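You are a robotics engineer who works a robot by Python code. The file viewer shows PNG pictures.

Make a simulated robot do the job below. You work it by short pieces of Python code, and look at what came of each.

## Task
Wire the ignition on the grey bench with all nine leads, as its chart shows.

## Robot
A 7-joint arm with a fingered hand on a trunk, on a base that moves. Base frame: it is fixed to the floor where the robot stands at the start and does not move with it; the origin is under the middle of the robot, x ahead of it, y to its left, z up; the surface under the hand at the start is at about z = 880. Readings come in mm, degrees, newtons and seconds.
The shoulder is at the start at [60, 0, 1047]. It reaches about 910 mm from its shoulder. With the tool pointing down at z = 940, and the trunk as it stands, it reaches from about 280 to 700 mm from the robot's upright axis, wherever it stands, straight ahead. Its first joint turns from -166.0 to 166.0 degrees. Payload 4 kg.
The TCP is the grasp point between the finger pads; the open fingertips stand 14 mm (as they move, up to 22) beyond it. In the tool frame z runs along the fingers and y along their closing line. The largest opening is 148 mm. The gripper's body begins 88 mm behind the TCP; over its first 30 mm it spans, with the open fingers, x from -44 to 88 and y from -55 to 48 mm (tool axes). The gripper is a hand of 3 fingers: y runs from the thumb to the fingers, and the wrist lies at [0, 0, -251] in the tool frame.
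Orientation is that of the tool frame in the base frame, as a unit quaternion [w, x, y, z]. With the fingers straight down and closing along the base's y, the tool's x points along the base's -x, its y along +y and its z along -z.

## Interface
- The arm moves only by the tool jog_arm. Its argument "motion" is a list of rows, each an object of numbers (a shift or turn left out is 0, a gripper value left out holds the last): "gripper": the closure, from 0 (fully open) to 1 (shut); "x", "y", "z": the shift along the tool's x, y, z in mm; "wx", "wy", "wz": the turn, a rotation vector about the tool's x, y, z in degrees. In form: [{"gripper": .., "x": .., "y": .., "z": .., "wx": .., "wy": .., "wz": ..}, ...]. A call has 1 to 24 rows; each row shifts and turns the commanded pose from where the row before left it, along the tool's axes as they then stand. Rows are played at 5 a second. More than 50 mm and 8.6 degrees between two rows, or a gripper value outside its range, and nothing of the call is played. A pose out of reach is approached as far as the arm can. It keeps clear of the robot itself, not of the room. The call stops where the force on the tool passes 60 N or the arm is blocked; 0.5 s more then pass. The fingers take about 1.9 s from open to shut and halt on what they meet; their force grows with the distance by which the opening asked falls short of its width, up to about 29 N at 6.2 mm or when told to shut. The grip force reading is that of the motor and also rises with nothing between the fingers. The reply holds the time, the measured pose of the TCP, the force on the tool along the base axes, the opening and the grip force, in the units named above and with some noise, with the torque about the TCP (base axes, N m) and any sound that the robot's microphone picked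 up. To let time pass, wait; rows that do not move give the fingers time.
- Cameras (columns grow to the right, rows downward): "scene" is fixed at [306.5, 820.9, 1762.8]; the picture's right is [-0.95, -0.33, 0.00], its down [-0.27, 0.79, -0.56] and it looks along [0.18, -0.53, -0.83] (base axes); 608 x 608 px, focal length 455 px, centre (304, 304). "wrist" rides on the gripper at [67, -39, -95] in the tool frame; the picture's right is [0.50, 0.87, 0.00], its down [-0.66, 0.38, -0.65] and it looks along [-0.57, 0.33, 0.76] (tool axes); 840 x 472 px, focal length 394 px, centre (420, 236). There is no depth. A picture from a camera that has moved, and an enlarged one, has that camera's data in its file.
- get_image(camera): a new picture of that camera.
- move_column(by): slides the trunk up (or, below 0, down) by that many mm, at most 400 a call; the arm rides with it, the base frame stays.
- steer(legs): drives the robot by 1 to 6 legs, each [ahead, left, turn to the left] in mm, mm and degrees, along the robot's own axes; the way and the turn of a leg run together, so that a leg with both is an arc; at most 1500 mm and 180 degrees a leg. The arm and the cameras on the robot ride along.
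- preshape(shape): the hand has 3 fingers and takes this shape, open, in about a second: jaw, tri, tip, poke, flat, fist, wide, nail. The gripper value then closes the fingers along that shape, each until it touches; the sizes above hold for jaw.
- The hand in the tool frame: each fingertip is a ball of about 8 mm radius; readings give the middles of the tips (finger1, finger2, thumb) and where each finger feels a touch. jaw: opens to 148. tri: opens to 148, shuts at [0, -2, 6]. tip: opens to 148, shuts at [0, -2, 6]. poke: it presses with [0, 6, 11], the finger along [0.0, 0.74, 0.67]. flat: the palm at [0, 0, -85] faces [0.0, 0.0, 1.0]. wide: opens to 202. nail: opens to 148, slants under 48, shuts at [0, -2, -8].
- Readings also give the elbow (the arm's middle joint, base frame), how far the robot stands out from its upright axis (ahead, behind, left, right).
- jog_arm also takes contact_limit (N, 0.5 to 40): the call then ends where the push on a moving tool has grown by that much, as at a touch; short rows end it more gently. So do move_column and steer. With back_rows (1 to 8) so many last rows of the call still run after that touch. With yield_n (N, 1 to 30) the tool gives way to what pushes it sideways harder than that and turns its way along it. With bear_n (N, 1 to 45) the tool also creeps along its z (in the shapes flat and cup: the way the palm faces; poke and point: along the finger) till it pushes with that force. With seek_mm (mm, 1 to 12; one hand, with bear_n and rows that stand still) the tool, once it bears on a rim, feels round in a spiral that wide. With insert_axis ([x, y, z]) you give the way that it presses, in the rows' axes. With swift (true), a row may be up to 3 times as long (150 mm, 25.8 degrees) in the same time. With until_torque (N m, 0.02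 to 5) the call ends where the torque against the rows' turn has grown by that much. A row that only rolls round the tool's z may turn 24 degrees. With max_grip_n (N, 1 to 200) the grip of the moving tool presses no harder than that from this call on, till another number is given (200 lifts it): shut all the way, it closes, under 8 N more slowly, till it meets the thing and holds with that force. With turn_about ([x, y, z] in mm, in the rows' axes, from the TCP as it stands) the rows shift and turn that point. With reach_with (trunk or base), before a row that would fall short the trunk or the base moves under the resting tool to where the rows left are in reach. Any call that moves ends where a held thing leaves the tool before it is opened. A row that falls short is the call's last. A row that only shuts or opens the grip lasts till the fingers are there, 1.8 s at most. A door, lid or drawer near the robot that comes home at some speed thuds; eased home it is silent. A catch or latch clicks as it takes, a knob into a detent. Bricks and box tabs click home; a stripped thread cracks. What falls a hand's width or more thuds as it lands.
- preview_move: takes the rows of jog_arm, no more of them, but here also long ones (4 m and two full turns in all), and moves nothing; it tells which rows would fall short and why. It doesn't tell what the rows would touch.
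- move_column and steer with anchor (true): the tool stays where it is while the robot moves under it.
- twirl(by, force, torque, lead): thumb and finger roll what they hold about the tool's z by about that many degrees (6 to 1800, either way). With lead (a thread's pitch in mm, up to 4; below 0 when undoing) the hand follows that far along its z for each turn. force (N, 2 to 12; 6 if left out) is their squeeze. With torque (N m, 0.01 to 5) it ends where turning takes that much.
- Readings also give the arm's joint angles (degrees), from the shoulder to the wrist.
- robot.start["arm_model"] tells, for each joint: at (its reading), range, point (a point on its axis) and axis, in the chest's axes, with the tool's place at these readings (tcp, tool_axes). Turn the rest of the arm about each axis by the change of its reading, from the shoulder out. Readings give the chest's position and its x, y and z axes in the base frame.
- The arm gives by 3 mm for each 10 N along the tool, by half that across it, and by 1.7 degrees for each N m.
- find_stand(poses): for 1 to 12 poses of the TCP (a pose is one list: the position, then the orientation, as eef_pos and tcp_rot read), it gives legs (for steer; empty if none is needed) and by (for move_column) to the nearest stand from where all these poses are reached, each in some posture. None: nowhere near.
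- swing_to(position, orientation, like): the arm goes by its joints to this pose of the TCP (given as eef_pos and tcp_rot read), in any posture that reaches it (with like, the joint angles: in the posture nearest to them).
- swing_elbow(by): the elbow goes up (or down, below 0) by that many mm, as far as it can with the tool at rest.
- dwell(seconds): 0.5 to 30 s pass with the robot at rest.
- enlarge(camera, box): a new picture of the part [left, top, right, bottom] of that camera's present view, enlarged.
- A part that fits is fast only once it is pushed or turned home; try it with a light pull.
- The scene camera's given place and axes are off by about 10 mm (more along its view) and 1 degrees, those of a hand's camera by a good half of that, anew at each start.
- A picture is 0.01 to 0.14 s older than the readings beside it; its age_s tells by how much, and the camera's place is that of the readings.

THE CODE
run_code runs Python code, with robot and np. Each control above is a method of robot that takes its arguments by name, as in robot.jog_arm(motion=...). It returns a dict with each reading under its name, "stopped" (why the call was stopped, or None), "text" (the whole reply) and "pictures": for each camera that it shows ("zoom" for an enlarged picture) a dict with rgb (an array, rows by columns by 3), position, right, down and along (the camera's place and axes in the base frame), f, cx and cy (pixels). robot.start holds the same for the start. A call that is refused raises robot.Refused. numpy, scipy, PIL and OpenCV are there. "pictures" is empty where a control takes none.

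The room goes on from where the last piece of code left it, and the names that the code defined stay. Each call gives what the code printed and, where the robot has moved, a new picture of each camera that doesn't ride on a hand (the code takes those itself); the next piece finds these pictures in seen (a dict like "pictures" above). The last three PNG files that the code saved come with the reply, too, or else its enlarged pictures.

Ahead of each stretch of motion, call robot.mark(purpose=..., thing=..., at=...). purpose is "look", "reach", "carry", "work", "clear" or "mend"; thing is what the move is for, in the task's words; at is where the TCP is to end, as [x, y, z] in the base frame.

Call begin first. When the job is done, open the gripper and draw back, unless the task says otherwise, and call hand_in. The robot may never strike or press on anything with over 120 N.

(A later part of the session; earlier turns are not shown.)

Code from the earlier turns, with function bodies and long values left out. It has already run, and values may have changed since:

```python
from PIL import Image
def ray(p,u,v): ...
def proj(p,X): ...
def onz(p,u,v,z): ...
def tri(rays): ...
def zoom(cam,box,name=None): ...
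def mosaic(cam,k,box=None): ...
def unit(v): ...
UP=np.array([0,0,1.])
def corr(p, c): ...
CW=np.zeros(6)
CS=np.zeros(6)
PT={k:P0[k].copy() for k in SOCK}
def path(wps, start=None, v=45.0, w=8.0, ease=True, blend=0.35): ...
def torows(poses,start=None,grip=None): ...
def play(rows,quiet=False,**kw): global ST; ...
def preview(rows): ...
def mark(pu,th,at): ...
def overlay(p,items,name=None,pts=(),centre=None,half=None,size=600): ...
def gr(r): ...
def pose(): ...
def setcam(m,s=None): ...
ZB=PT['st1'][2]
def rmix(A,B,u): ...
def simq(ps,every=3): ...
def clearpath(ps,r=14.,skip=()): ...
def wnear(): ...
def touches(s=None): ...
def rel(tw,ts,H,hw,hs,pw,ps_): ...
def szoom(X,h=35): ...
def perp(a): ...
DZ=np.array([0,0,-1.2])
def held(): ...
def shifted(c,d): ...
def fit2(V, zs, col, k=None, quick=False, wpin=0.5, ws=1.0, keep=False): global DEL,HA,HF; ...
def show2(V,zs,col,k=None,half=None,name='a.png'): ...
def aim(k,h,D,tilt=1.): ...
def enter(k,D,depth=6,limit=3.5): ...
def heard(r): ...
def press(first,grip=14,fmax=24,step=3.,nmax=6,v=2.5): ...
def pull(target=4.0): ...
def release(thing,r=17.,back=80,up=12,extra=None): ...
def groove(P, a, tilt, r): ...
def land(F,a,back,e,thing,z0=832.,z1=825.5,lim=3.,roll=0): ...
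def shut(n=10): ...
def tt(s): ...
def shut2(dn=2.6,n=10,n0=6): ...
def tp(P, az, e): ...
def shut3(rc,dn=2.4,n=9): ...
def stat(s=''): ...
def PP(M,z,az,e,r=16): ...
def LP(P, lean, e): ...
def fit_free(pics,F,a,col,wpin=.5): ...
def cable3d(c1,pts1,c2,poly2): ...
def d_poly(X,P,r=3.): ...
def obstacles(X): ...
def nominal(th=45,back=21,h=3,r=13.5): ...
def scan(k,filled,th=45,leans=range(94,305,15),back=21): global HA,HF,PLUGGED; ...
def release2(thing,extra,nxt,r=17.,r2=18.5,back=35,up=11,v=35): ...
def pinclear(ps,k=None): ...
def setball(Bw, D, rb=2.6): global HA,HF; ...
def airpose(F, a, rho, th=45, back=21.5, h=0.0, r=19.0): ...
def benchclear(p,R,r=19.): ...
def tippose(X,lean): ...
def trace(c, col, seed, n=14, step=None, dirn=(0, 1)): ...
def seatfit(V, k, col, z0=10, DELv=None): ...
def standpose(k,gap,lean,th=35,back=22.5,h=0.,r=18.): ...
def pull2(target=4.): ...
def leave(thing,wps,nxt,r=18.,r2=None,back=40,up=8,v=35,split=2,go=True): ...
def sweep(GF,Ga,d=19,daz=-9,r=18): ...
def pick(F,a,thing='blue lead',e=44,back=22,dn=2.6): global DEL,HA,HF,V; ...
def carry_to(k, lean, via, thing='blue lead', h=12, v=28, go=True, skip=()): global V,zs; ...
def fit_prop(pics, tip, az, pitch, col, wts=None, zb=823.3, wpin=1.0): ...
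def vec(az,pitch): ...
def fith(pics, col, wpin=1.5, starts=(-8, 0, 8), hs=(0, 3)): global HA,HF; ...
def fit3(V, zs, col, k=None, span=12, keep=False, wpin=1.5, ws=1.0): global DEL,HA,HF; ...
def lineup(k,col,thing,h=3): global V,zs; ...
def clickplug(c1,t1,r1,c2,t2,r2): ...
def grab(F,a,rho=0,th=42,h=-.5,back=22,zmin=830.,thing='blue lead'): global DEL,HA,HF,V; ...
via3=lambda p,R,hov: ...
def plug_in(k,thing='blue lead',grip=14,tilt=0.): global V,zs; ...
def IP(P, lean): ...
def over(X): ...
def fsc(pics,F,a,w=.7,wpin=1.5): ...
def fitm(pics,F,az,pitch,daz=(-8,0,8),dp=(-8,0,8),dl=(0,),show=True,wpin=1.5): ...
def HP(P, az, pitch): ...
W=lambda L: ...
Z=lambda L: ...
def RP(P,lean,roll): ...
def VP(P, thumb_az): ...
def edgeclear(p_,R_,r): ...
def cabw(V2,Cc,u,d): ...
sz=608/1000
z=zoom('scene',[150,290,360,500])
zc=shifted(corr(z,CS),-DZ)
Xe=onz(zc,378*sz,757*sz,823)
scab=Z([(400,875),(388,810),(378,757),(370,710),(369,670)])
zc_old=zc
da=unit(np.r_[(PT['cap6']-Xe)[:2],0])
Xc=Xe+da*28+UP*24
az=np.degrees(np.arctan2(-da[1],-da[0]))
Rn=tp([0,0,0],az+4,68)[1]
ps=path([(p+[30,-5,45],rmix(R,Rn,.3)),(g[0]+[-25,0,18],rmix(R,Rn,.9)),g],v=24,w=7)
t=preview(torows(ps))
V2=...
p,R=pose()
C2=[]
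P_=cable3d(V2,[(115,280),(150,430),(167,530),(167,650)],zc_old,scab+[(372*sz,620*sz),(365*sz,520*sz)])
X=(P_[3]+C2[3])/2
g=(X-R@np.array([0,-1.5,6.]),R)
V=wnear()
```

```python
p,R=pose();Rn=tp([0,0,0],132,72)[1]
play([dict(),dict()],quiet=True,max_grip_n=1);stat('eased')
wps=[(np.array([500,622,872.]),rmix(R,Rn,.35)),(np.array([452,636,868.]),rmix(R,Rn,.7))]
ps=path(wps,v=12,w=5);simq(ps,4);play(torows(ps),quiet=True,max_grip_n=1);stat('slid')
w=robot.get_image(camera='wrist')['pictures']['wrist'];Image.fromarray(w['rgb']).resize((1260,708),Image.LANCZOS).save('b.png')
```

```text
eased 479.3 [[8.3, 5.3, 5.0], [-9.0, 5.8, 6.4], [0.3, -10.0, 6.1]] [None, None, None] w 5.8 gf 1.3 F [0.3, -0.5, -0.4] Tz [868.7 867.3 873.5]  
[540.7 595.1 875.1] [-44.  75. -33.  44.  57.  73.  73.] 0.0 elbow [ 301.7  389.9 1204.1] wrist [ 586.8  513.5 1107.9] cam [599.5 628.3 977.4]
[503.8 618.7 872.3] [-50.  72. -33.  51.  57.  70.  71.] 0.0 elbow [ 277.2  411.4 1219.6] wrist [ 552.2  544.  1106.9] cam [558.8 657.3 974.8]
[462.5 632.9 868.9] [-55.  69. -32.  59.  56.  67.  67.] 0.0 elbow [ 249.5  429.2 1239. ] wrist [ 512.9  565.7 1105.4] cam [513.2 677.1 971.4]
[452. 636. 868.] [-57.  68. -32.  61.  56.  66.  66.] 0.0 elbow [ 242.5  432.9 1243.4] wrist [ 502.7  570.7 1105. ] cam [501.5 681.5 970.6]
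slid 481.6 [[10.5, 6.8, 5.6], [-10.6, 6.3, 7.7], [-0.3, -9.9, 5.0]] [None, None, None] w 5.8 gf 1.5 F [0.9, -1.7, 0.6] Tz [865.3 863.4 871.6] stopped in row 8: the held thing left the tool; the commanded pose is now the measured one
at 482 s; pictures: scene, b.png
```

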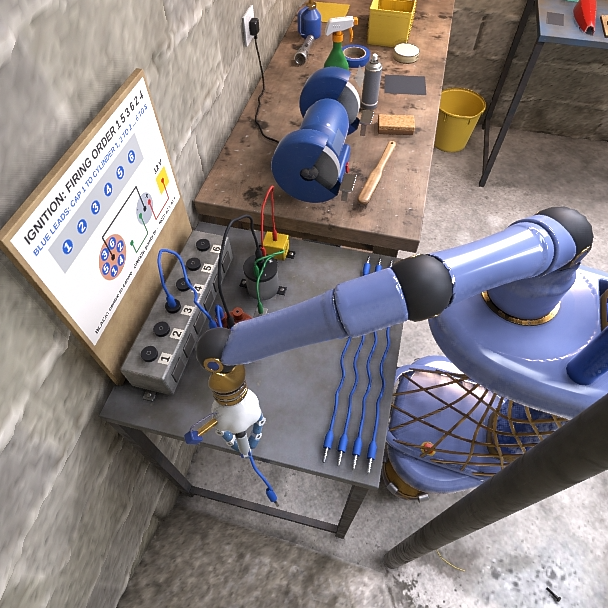

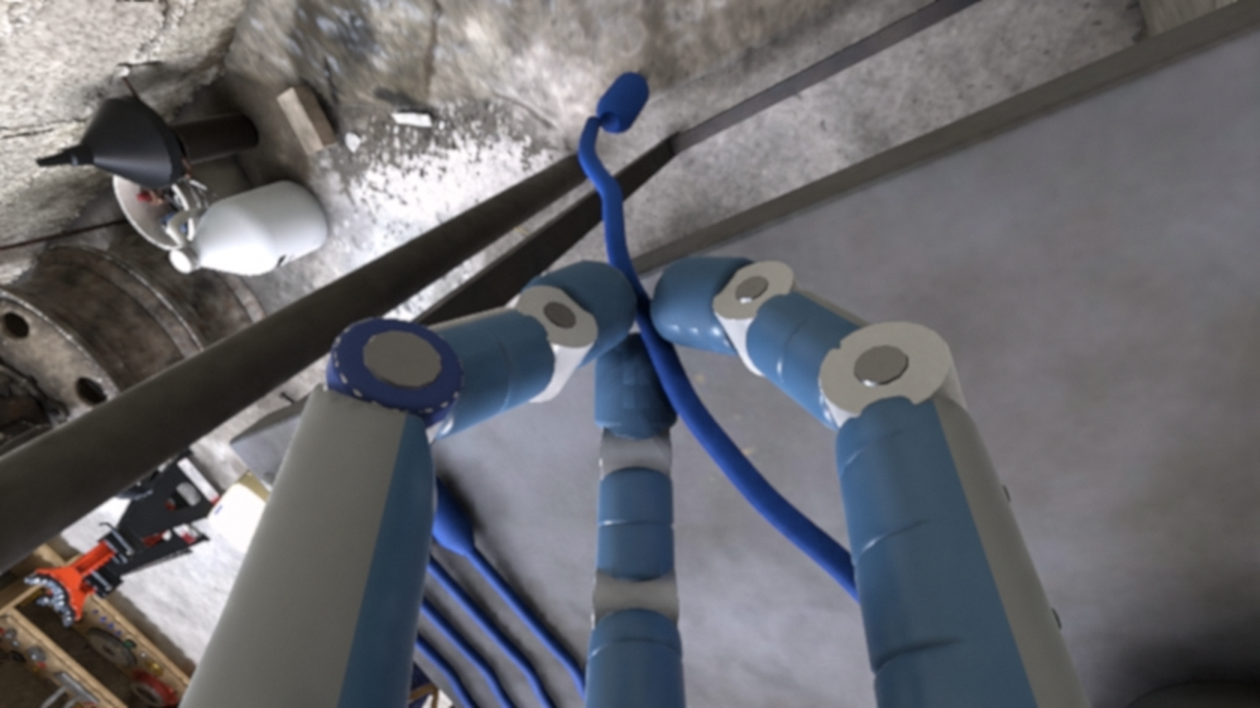

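```python
p,R=pose()
play([dict(gripper=gr(8.5)),dict()]+torows(path([(p+[8,-10,6],R)],v=6)),quiet=True,max_grip_n=6);stat('held')
r=robot.dwell(seconds=1.);ST=r
w=robot.get_image(camera='wrist')['pictures']['wrist'];Image.fromarray(w['rgb']).resize((1260,708),Image.LANCZOS).save('b.png')
z=zoom('scene',[210,410,320,520]);Image.fromarray(z['rgb']).resize((1000,1000),Image.LANCZOS).save('c.png')
```

```text
held 487.7 [[10.0, 6.1, 7.0], [-8.2, 4.8, 7.8], [0.4, -6.8, 7.0]] [None, None, None] w 0.0 gf 5.9 F [0.8, -1.4, 0.2] Tz [869.3 869.  873.8]
at 489 s; pictures: scene, b.png, c.png
```

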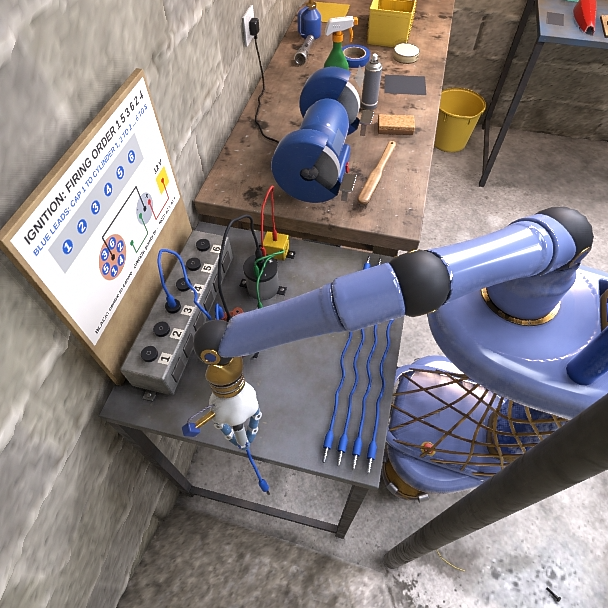

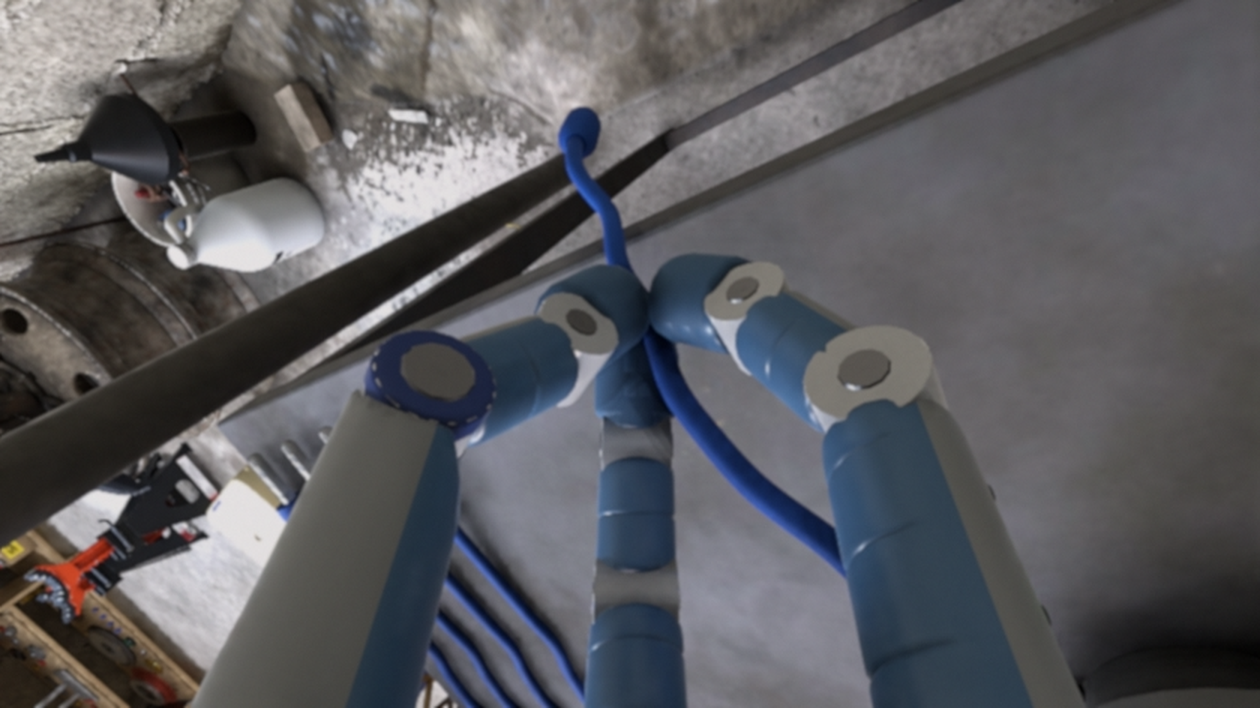

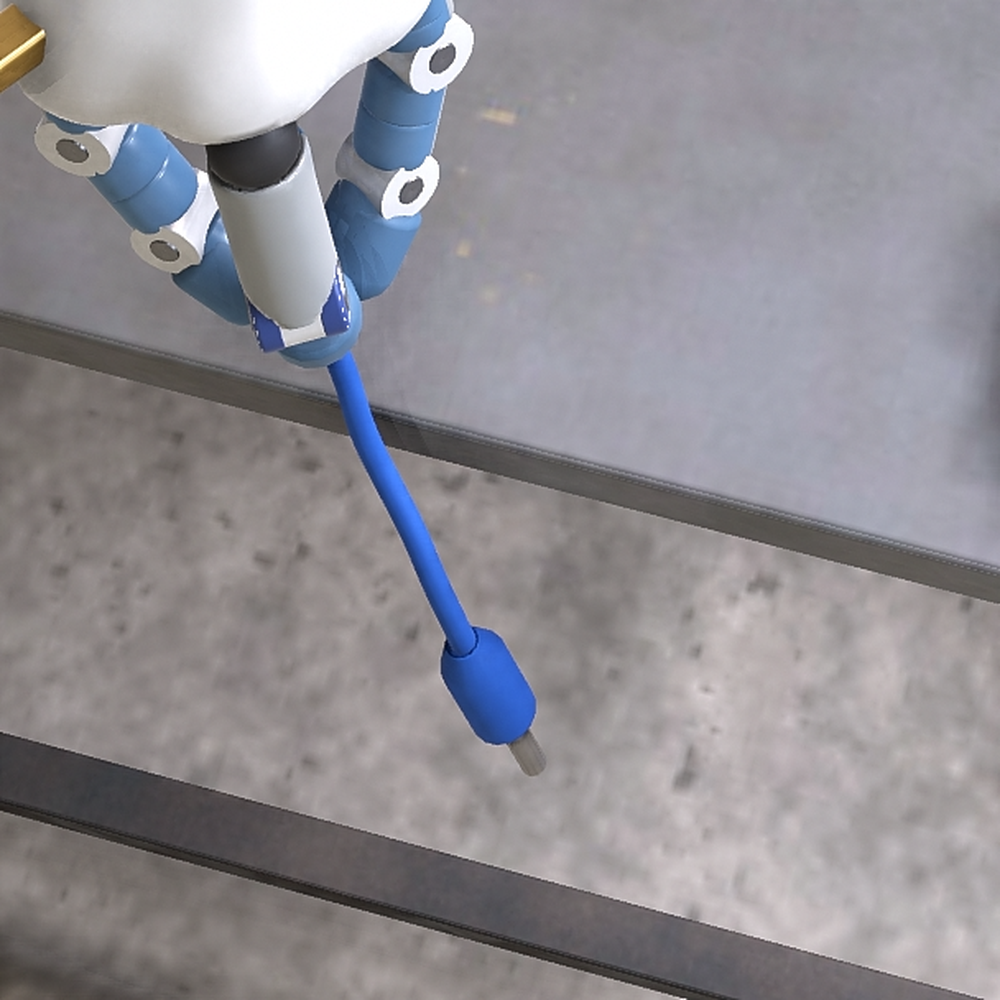

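```python
wb=corr(setcam(w),CW);zc=shifted(corr(z,CS),-DZ)
re_,e2=tri([ray(wb,576/1.5,136/1.5),ray(zc,460*sz,642*sz)]);o,d=ray(zc,534*sz,768*sz);b=(re_-o)@d;t_=b+np.sqrt(max(64**2-(np.linalg.norm(re_-o)**2-b*b),0));tip=o+d*t_;p,R=pose();print(re_,e2,tip,tip-p,unit(tip-re_))
Rn=tp([0,0,0],130,80)[1];off=tip-p;zt=ZB+3-off[2]
Pf=np.array([452-off[0]*.7,556-off[1]*.7,zt+6])
wps=[(np.array([p[0]+2,p[1]-2,zt-25]),rmix(R,Rn,.3)),(np.array([p[0]+6,p[1]-15,zt+32]),rmix(R,Rn,.6)),(Pf+[0,8,24],Rn),(Pf,Rn)]
ps=path(wps,v=20,w=5);simq(ps,4);t=preview(torows(ps))
if 'every row' in t:
    mark('mend','blue lead',Pf);play(torows(ps)+[dict()]*3,quiet=True);stat('over bench')
    w=robot.get_image(camera='wrist')['pictures']['wrist'];Image.fromarray(w['rgb']).resize((1260,708),Image.LANCZOS).save('b.png')
    z=zoom('scene',[160,270,370,480]);Image.fromarray(z['rgb']).resize((1000,1000),Image.LANCZOS).save('c.png')
```

```text
[462.  652.9 770.5] [1.5624198128885625, 1.5624198128882216] [444.3 661.6 709.6] [ -60.5   51.7 -168.4] [-0.3  0.1 -1. ]
[505.  609.7 887.7] [-51.  70. -35.  54.  57.  71.  69.] 0.0 elbow [ 272.4  412.3 1233.9] wrist [ 551.4  538.3 1123.8] cam [557.9 650.3 990.5]
[507.  607.  964.4] [-52.  64. -38.  52.  52.  78.  72.] 0.0 elbow [ 261.2  407.8 1267.7] wrist [ 548.8  546.3 1204.4] cam [ 555.7  653.2 1067. ]
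[ 506.6  577.9 1021.8] [-54.  58. -41.  54.  47.  82.  70.] 0.0 elbow [ 246.   400.  1303.2] wrist [ 540.9  532.8 1266.4] cam [ 548.9  632.  1123.4]
[ 494.3  521.6 1001.9] [-57.  52. -43.  72.  44.  74.  60.] 0.0 elbow [ 222.2  395.8 1334.3] wrist [ 522.3  488.3 1249.1] cam [ 531.6  581.5 1102.3]
[494.3 519.8 996.5] [-57.  52. -43.  72.  45.  73.  60.] 0.0 elbow [ 222.8  396.3 1333.2] wrist [ 522.3  486.4 1243.6] cam [ 531.6  579.7 1096.8]
preview: every row is in reach
fingertips at the last pose, as now bent (base frame): [[505.0, 521.0, 989.0], [490.0, 510.0, 988.0], [489.0, 524.0, 991.0]]
over bench 492.6 [[10.0, 6.1, 7.0], [-7.2, 3.9, 7.4], [0.4, -6.8, 7.0]] [None, None, None] w 0.0 gf 6.0 F [0.6, 0.9, 0.1] Tz [988.8 988.9 991.1]
at 493 s; pictures: scene, b.png, c.png
```

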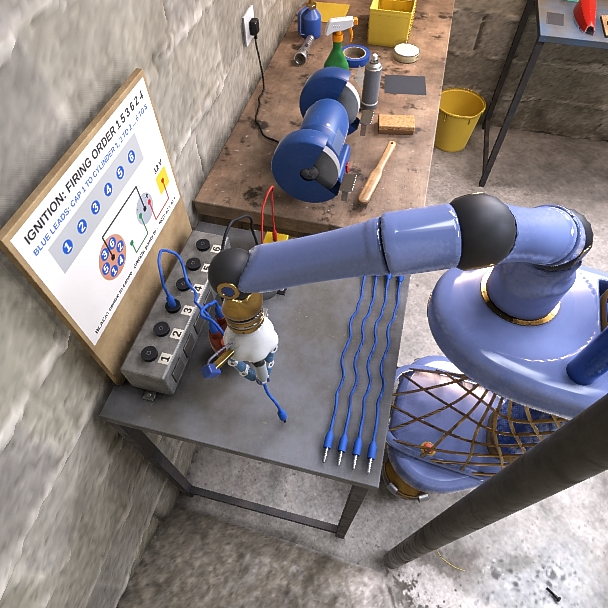

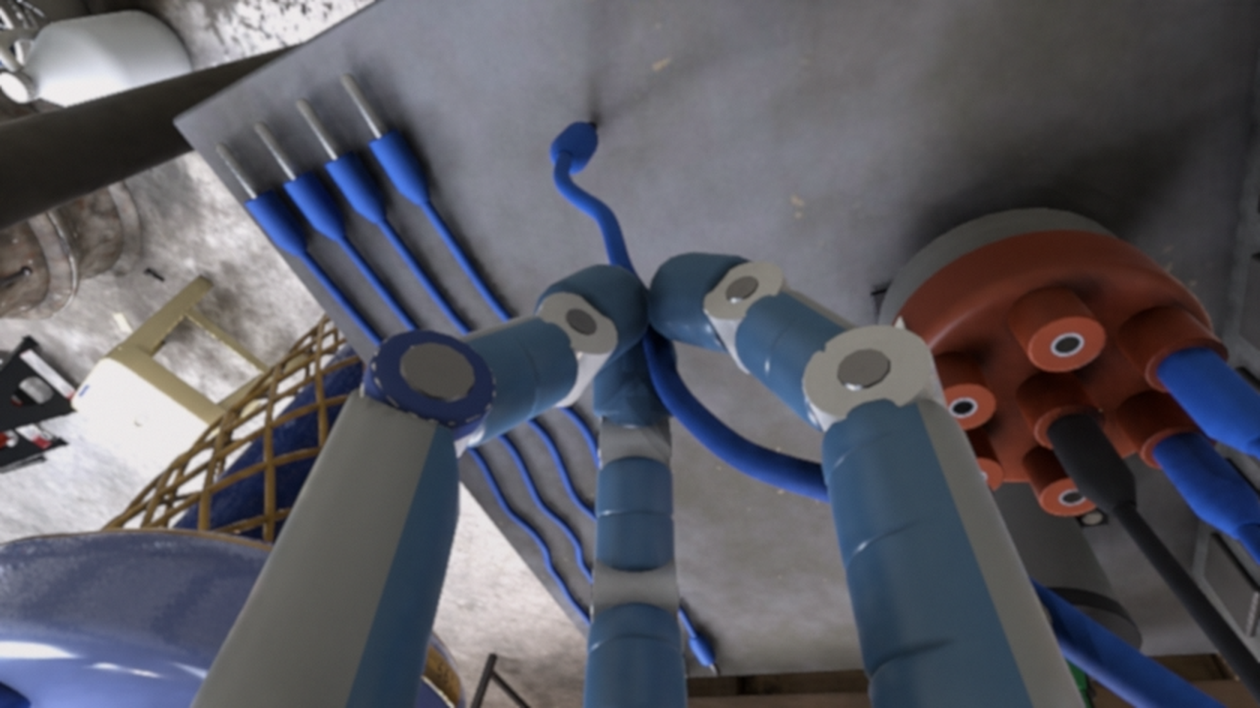

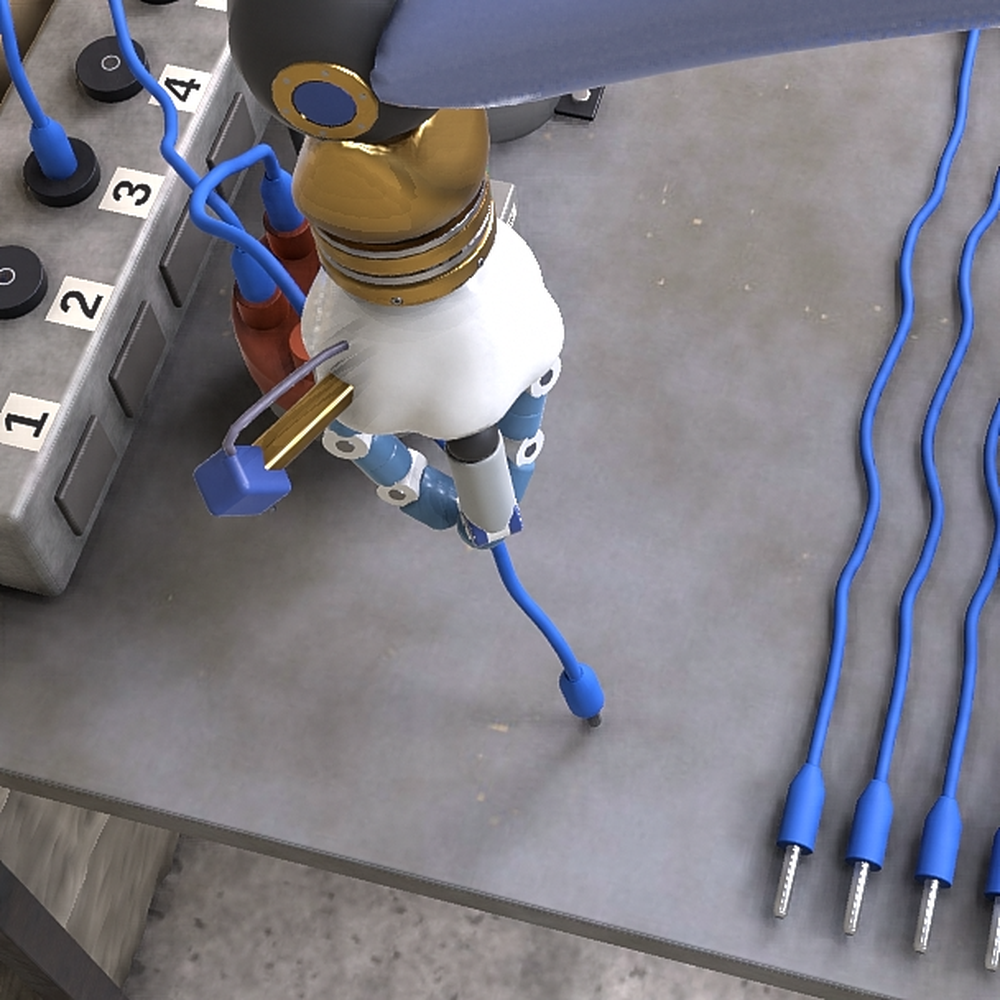

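```python
wb=corr(setcam(w),CW);zc=shifted(corr(z,CS),-DZ)
tip=onz(zc,596*sz,720*sz,823);print('tip',tip,proj(wb,tip)*1.5)
re_,e2=tri([ray(wb,563/1.5,160/1.5),ray(zc,574*sz,671*sz)]);print('boot',re_,e2,np.linalg.norm(re_-tip),unit(tip-re_))
P_=cable3d(wb,W([(621,262),(612,230),(596,208),(572,192),(561,175)]),zc,Z([(498,550),(508,580),(535,615),(560,645),(574,671)]))
p,R=pose();print(p+R@[0,2,6])
```

```text
tip [447.1 533.1 823. ] [588.2 130.9]
boot [453.2 537.2 886.2] [0.9044938745357928, 0.9044938745357167] 63.588412392292994 [-0.1 -0.1 -1. ]
[485.5 524.2 959.5] 0.1
[481.4 528.2 944.6] 0.1
[473.1 530.2 927.2] 0.1
[463.1 533.9 915.4] 0.0
[455.7 536.3 899.6] 0.1
[495.1 519.6 990.5]
at 493 s; pictures: none, as the robot has not moved
```

```python
def CG(X,az,e): Rn=tp([0,0,0],az,e)[1];return np.array(X,float)-Rn@np.array([0,0,6.]),Rn
mark('mend','blue lead',[474,516,910])
play([dict(gripper=gr(12))]+[dict()]*3,quiet=True,max_grip_n=9);stat('loose')
ps=path([CG([485,522,955],136,82),CG([475,519,910],140,85)],v=10,w=4);play(torows(ps),quiet=True);stat('down')
w=robot.get_image(camera='wrist')['pictures']['wrist'];Image.fromarray(w['rgb']).resize((1260,708),Image.LANCZOS).save('b.png')
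z=zoom('scene',[210,350,320,460]);Image.fromarray(z['rgb']).resize((1000,1000),Image.LANCZOS).save('c.png')
```

```text
loose 494.2 [[9.8, 6.8, 6.2], [-10.0, 6.7, 6.0], [-0.2, -11.0, 5.6]] [None, None, None] w 8.7 gf 0.0 F [-0.4, 0.2, 0.3] Tz [989.4 989.7 993.1]  
down 496.6 [[11.6, 7.1, 7.1], [-10.0, 6.7, 6.0], [-0.2, -11.0, 5.6]] [None, None, None] w 7.6 gf 0.0 F [0.2, 0.5, 0.6] Tz [907.9 908.9 911. ]
at 497 s; pictures: scene, b.png, c.png
```

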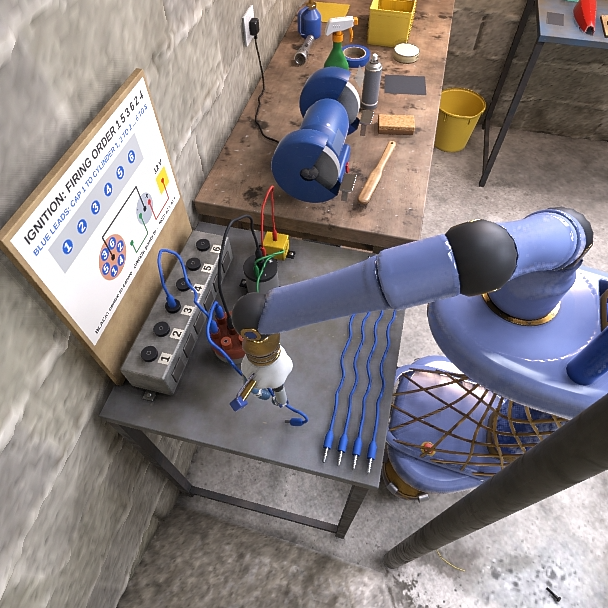

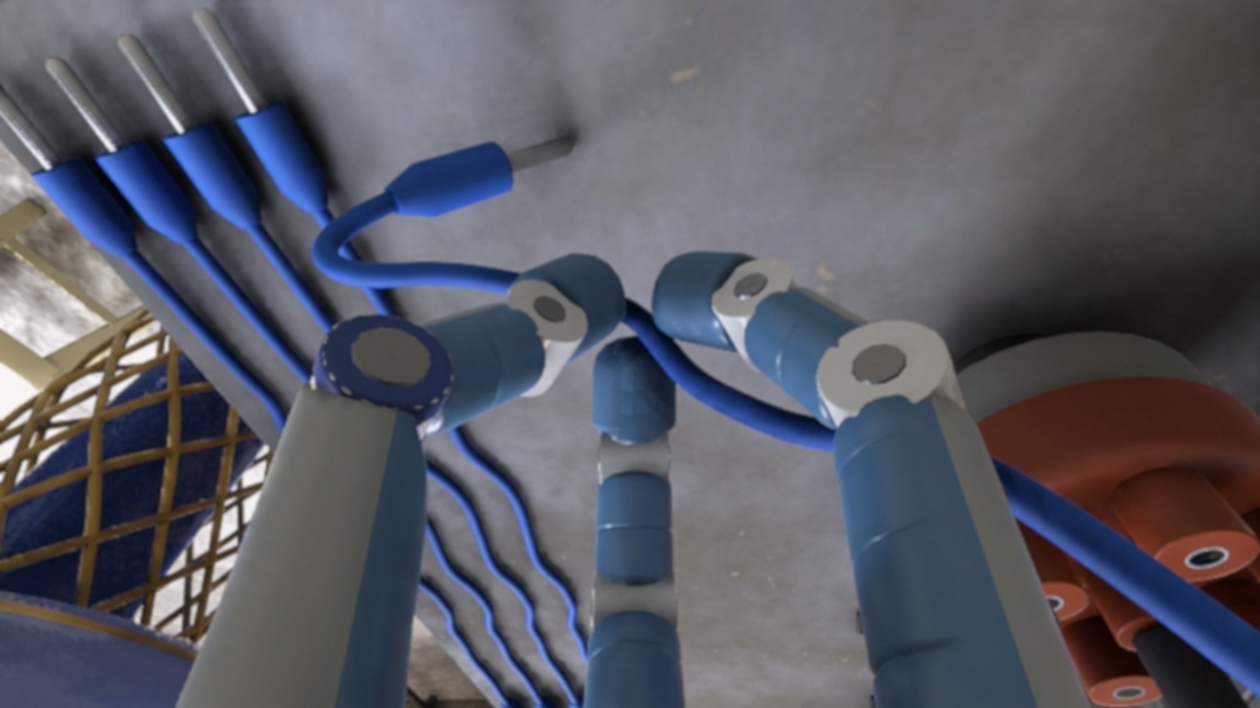

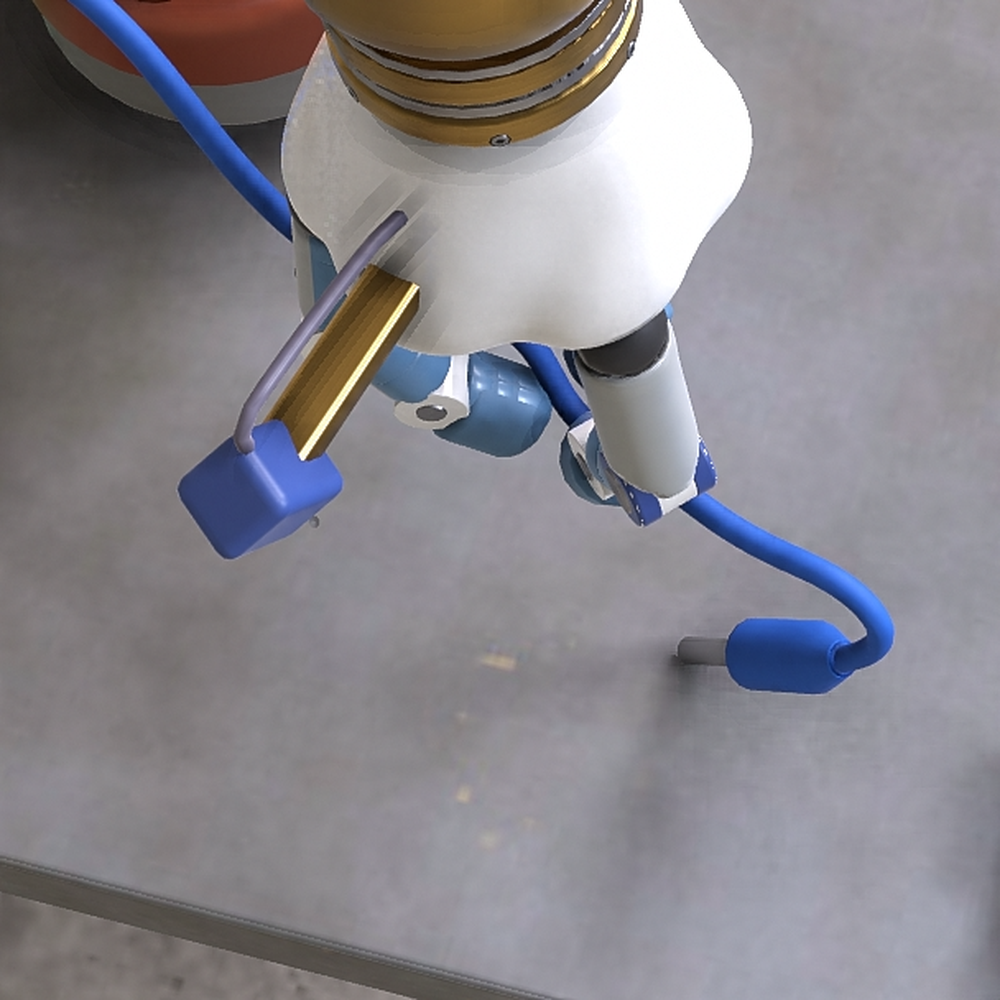

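```python
ps=path([CG([485,522,955],136,82),CG([492,520,984],132,80)],v=14,w=4)
play(torows(ps)+[dict(gripper=gr(8.)),dict(),dict()],quiet=True,max_grip_n=8);stat('held')
w=robot.get_image(camera='wrist')['pictures']['wrist'];Image.fromarray(w['rgb']).resize((1260,708),Image.LANCZOS).save('b.png')
z=zoom('scene',[210,350,320,460]);Image.fromarray(z['rgb']).resize((1000,1000),Image.LANCZOS).save('c.png')
```

```text
held 499.6 [[8.3, 4.6, 7.6], [-10.4, 5.1, 7.9], [-0.3, -8.5, 7.9]] [None, None, None] w 0.1 gf 8.0 F [-1.0, 0.5, -0.6] Tz [982.  981.6 984. ]
at 501 s; pictures: scene, b.png, c.png
```

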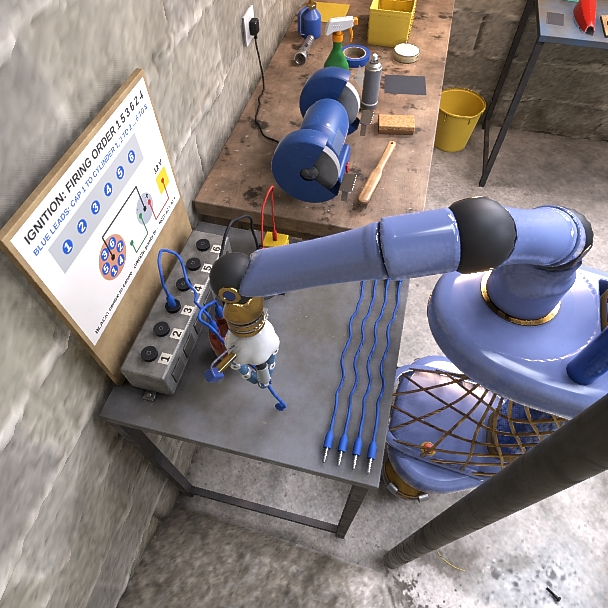

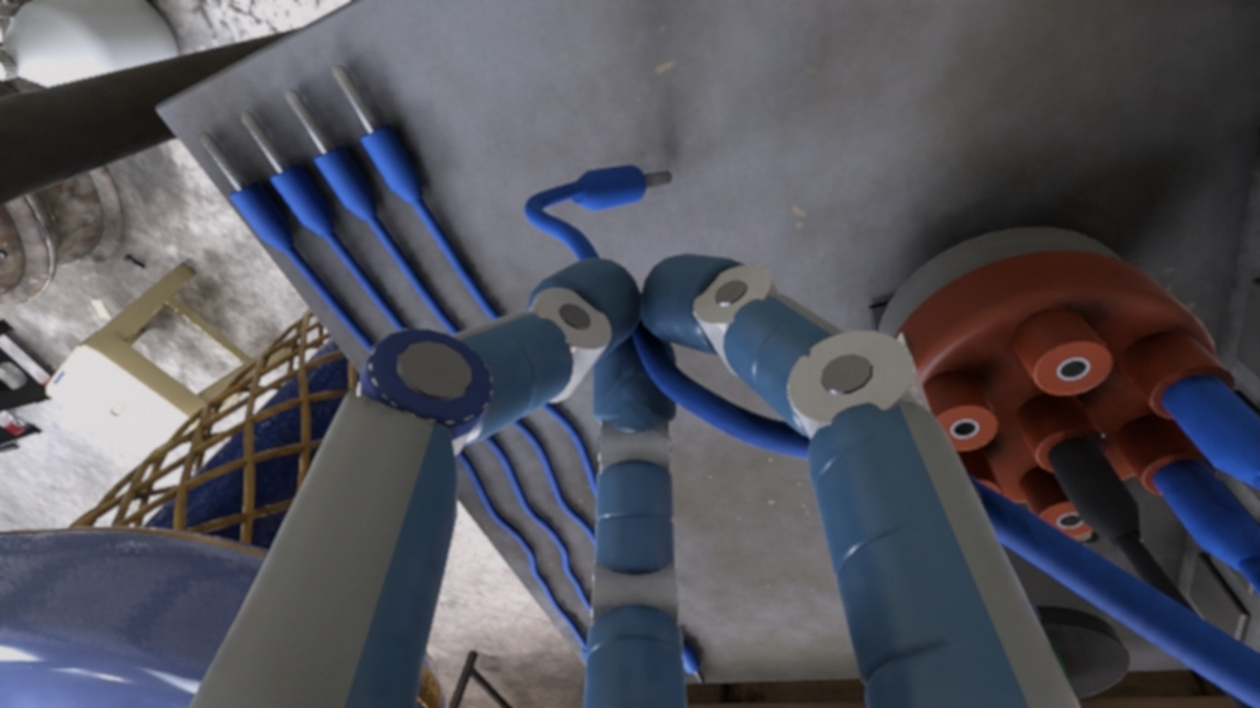

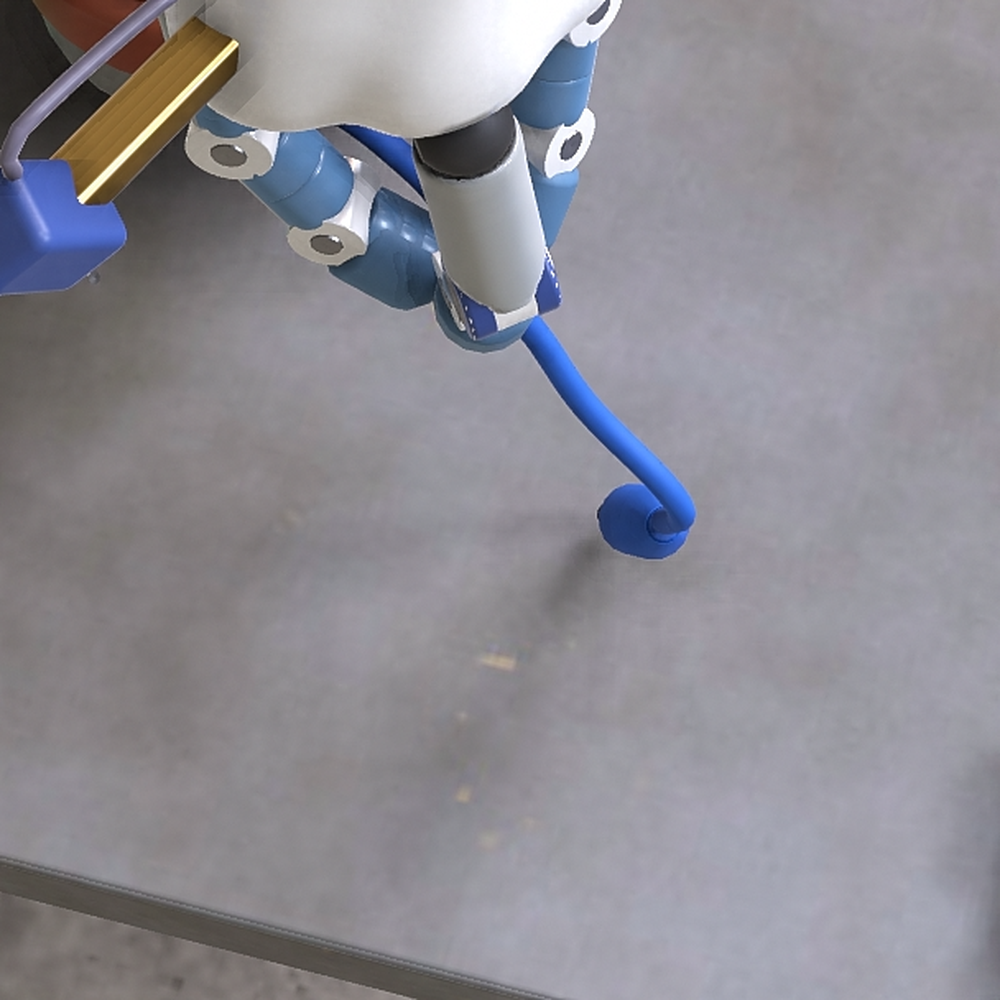

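```python
wb=corr(setcam(w),CW);zc=shifted(corr(z,CS),-DZ);p,R=pose()
re_,e2=tri([ray(wb,578/1.5,191/1.5),ray(zc,666*sz,524*sz)]);o,d=ray(wb,670/1.5,177/1.5);b=(re_-o)@d;tip=o+d*(b+np.sqrt(max(65**2-(np.linalg.norm(re_-o)**2-b*b),0)));print(re_,e2,tip,proj(zc,tip)/sz)
off=tip-p;T0=np.array([404,580,822.]);P0=T0-off;print(P0)
wps=[(p+[-10,10,14],R),(P0+[8,-6,16],R),(P0-[0,0,2],R),CG([445,510,962],126,78),CG([470,465,925],124,74),CG([482,448,900],124,72)]
ps=path(wps,v=16,w=4);clearpath(ps,9.,skip=('cable blue6',));simq(ps,5);t=preview(torows(ps))
if 'every row' in t:
    mark('mend','blue lead',wps[-1][0]);play(torows(ps),quiet=True);stat('laid')
    w=robot.get_image(camera='wrist')['pictures']['wrist'];Image.fromarray(w['rgb']).resize((1260,708),Image.LANCZOS).save('b.png')
    z=zoom('scene',[160,270,370,480]);Image.fromarray(z['rgb']).resize((1000,1000),Image.LANCZOS).save('c.png')
```

```text
[451.6 525.5 878.3] [0.028538549318330532, 0.028538549318351557] [477.4 504.6 822.4] [603.3 498.7]
[418.5 597.4 989.9]
clearance [126, 140, 153, 167, 180, 194, 207, 210, 203, 188, 172, 157, 143, 128, 113, 98, 82, 66, 51, 36, 26, 22]
[(22.5, 'tcap1', 'f1-mid'), (29.8, 'cap', 'f1-mid'), (48.3, 'tcap5', 'f1-mid')]
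[488.  525.8 995.7] [-58.  52. -43.  73.  44.  73.  59.] 0.0 elbow [ 218.9  399.2 1333.5] wrist [ 516.7  494.  1243. ] cam [ 522.8  587.2 1095.9]
[ 438.2  578.8 1005.5] [-66.  50. -43.  74.  44.  72.  66.] 0.0 elbow [ 183.3  415.1 1342.5] wrist [ 466.9  547.  1252.8] cam [ 473.   640.2 1105.8]
[429.6 561.4 979.7] [-67.  49. -43.  82.  46.  67.  64.] 0.0 elbow [ 178.8  413.3 1347.5] wrist [ 459.2  525.4 1226.3] cam [ 468.   620.  1080.4]
[453.7 494.6 956.1] [-60.  48. -42.  90.  49.  64.  55.] 0.0 elbow [ 204.8  392.6 1352.7] wrist [ 487.   447.6 1200.4] cam [ 499.   546.6 1057.5]
[481.3 448.9 909.2] [-49.  53. -38.  89.  55.  63.  45.] 0.0 elbow [ 252.4  375.3 1327.1] wrist [ 524.1  385.5 1148.3] cam [ 532.3  493.2 1011.6]
[483.  446.5 905.7] [-49.  53. -38.  89.  55.  63.  44.] 0.0 elbow [ 255.7  374.1 1324.6] wrist [ 526.4  382.2 1144.4] cam [ 534.3  490.3 1008.1]
preview: every row is in reach
fingertips at the last pose, as now bent (base frame): [[491.0, 445.0, 897.0], [476.0, 435.0, 897.0], [478.0, 451.0, 901.0]]
laid 505.9 [[8.3, 4.6, 7.6], [-10.4, 5.1, 7.9], [-0.3, -8.5, 7.9]] [None, None, None] w 0.1 gf 8.2 F [-0.7, 0.3, 0.7] Tz [897.8 897.4 901.6]
at 506 s; pictures: scene, b.png, c.png
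```

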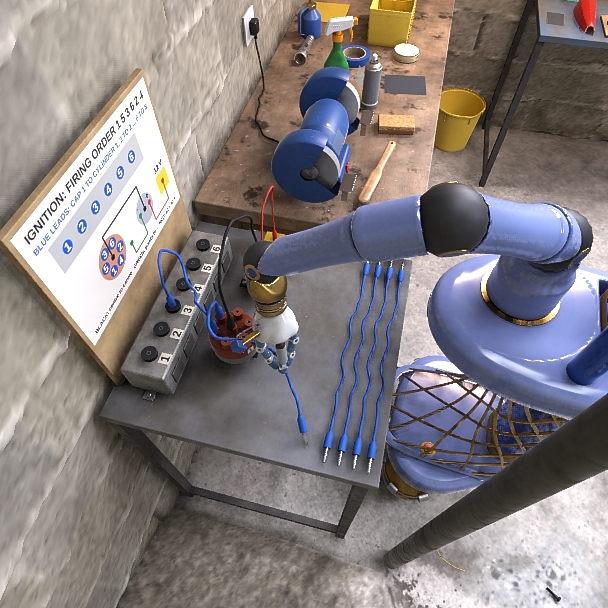

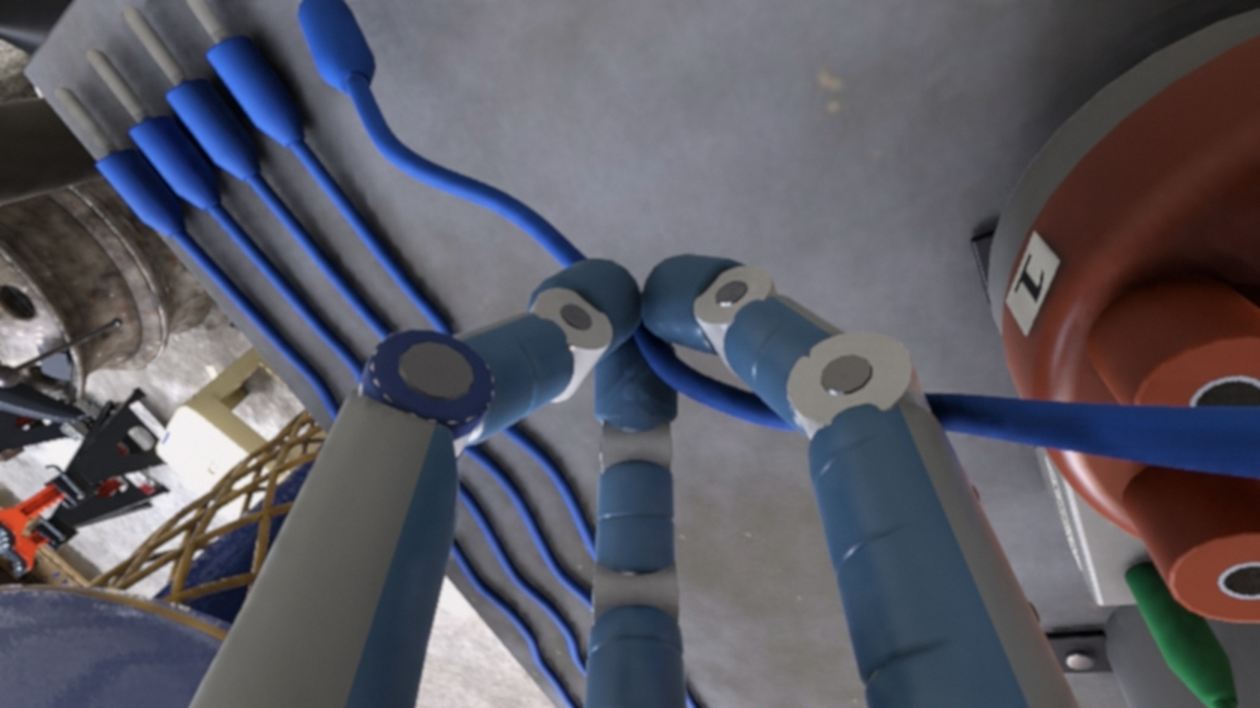

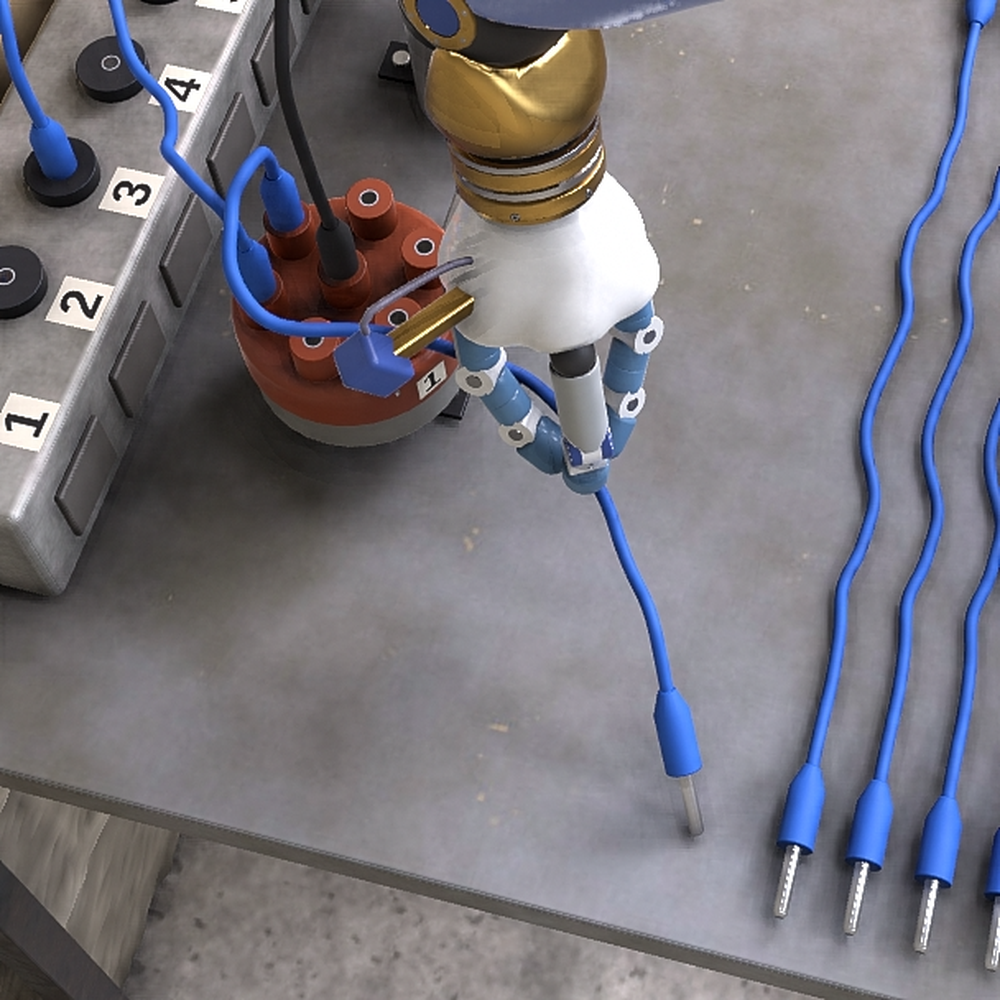

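```python
p,R=pose()
wps=[CG([482,442,928],128,72),CG([486,408,940],140,72),CG([488,400,915],144,72)]
ps=path(wps,v=12,w=4);clearpath(ps,9.,skip=('cable blue6',));t=preview(torows(ps))
if 'every row' in t:
    mark('mend','blue lead',wps[-1][0]);play(torows(ps),quiet=True);stat('laid')
    w=robot.get_image(camera='wrist')['pictures']['wrist'];Image.fromarray(w['rgb']).resize((1260,708),Image.LANCZOS).save('b.png')
    z=zoom('scene',[160,270,370,480]);Image.fromarray(z['rgb']).resize((1000,1000),Image.LANCZOS).save('c.png')
```

```text
clearance [24, 32, 38, 39, 41, 40, 32, 26, 24]
[(23.7, 'tcap1', 'f1-mid'), (32.1, 'cap', 'f1-mid'), (32.5, 'tcap4', 'f1-mid')]
preview: every row is in reach
fingertips at the last pose, as now bent (base frame): [[496.0, 402.0, 912.0], [485.0, 388.0, 912.0], [481.0, 403.0, 916.0]]
laid 508.1 [[8.3, 4.6, 7.6], [-10.4, 5.1, 7.9], [-0.3, -8.5, 7.9]] [None, None, None] w 0.1 gf 7.8 F [0.1, -0.5, 0.4] Tz [912.4 912.1 916.3]
at 508 s; pictures: scene, b.png, c.png
```

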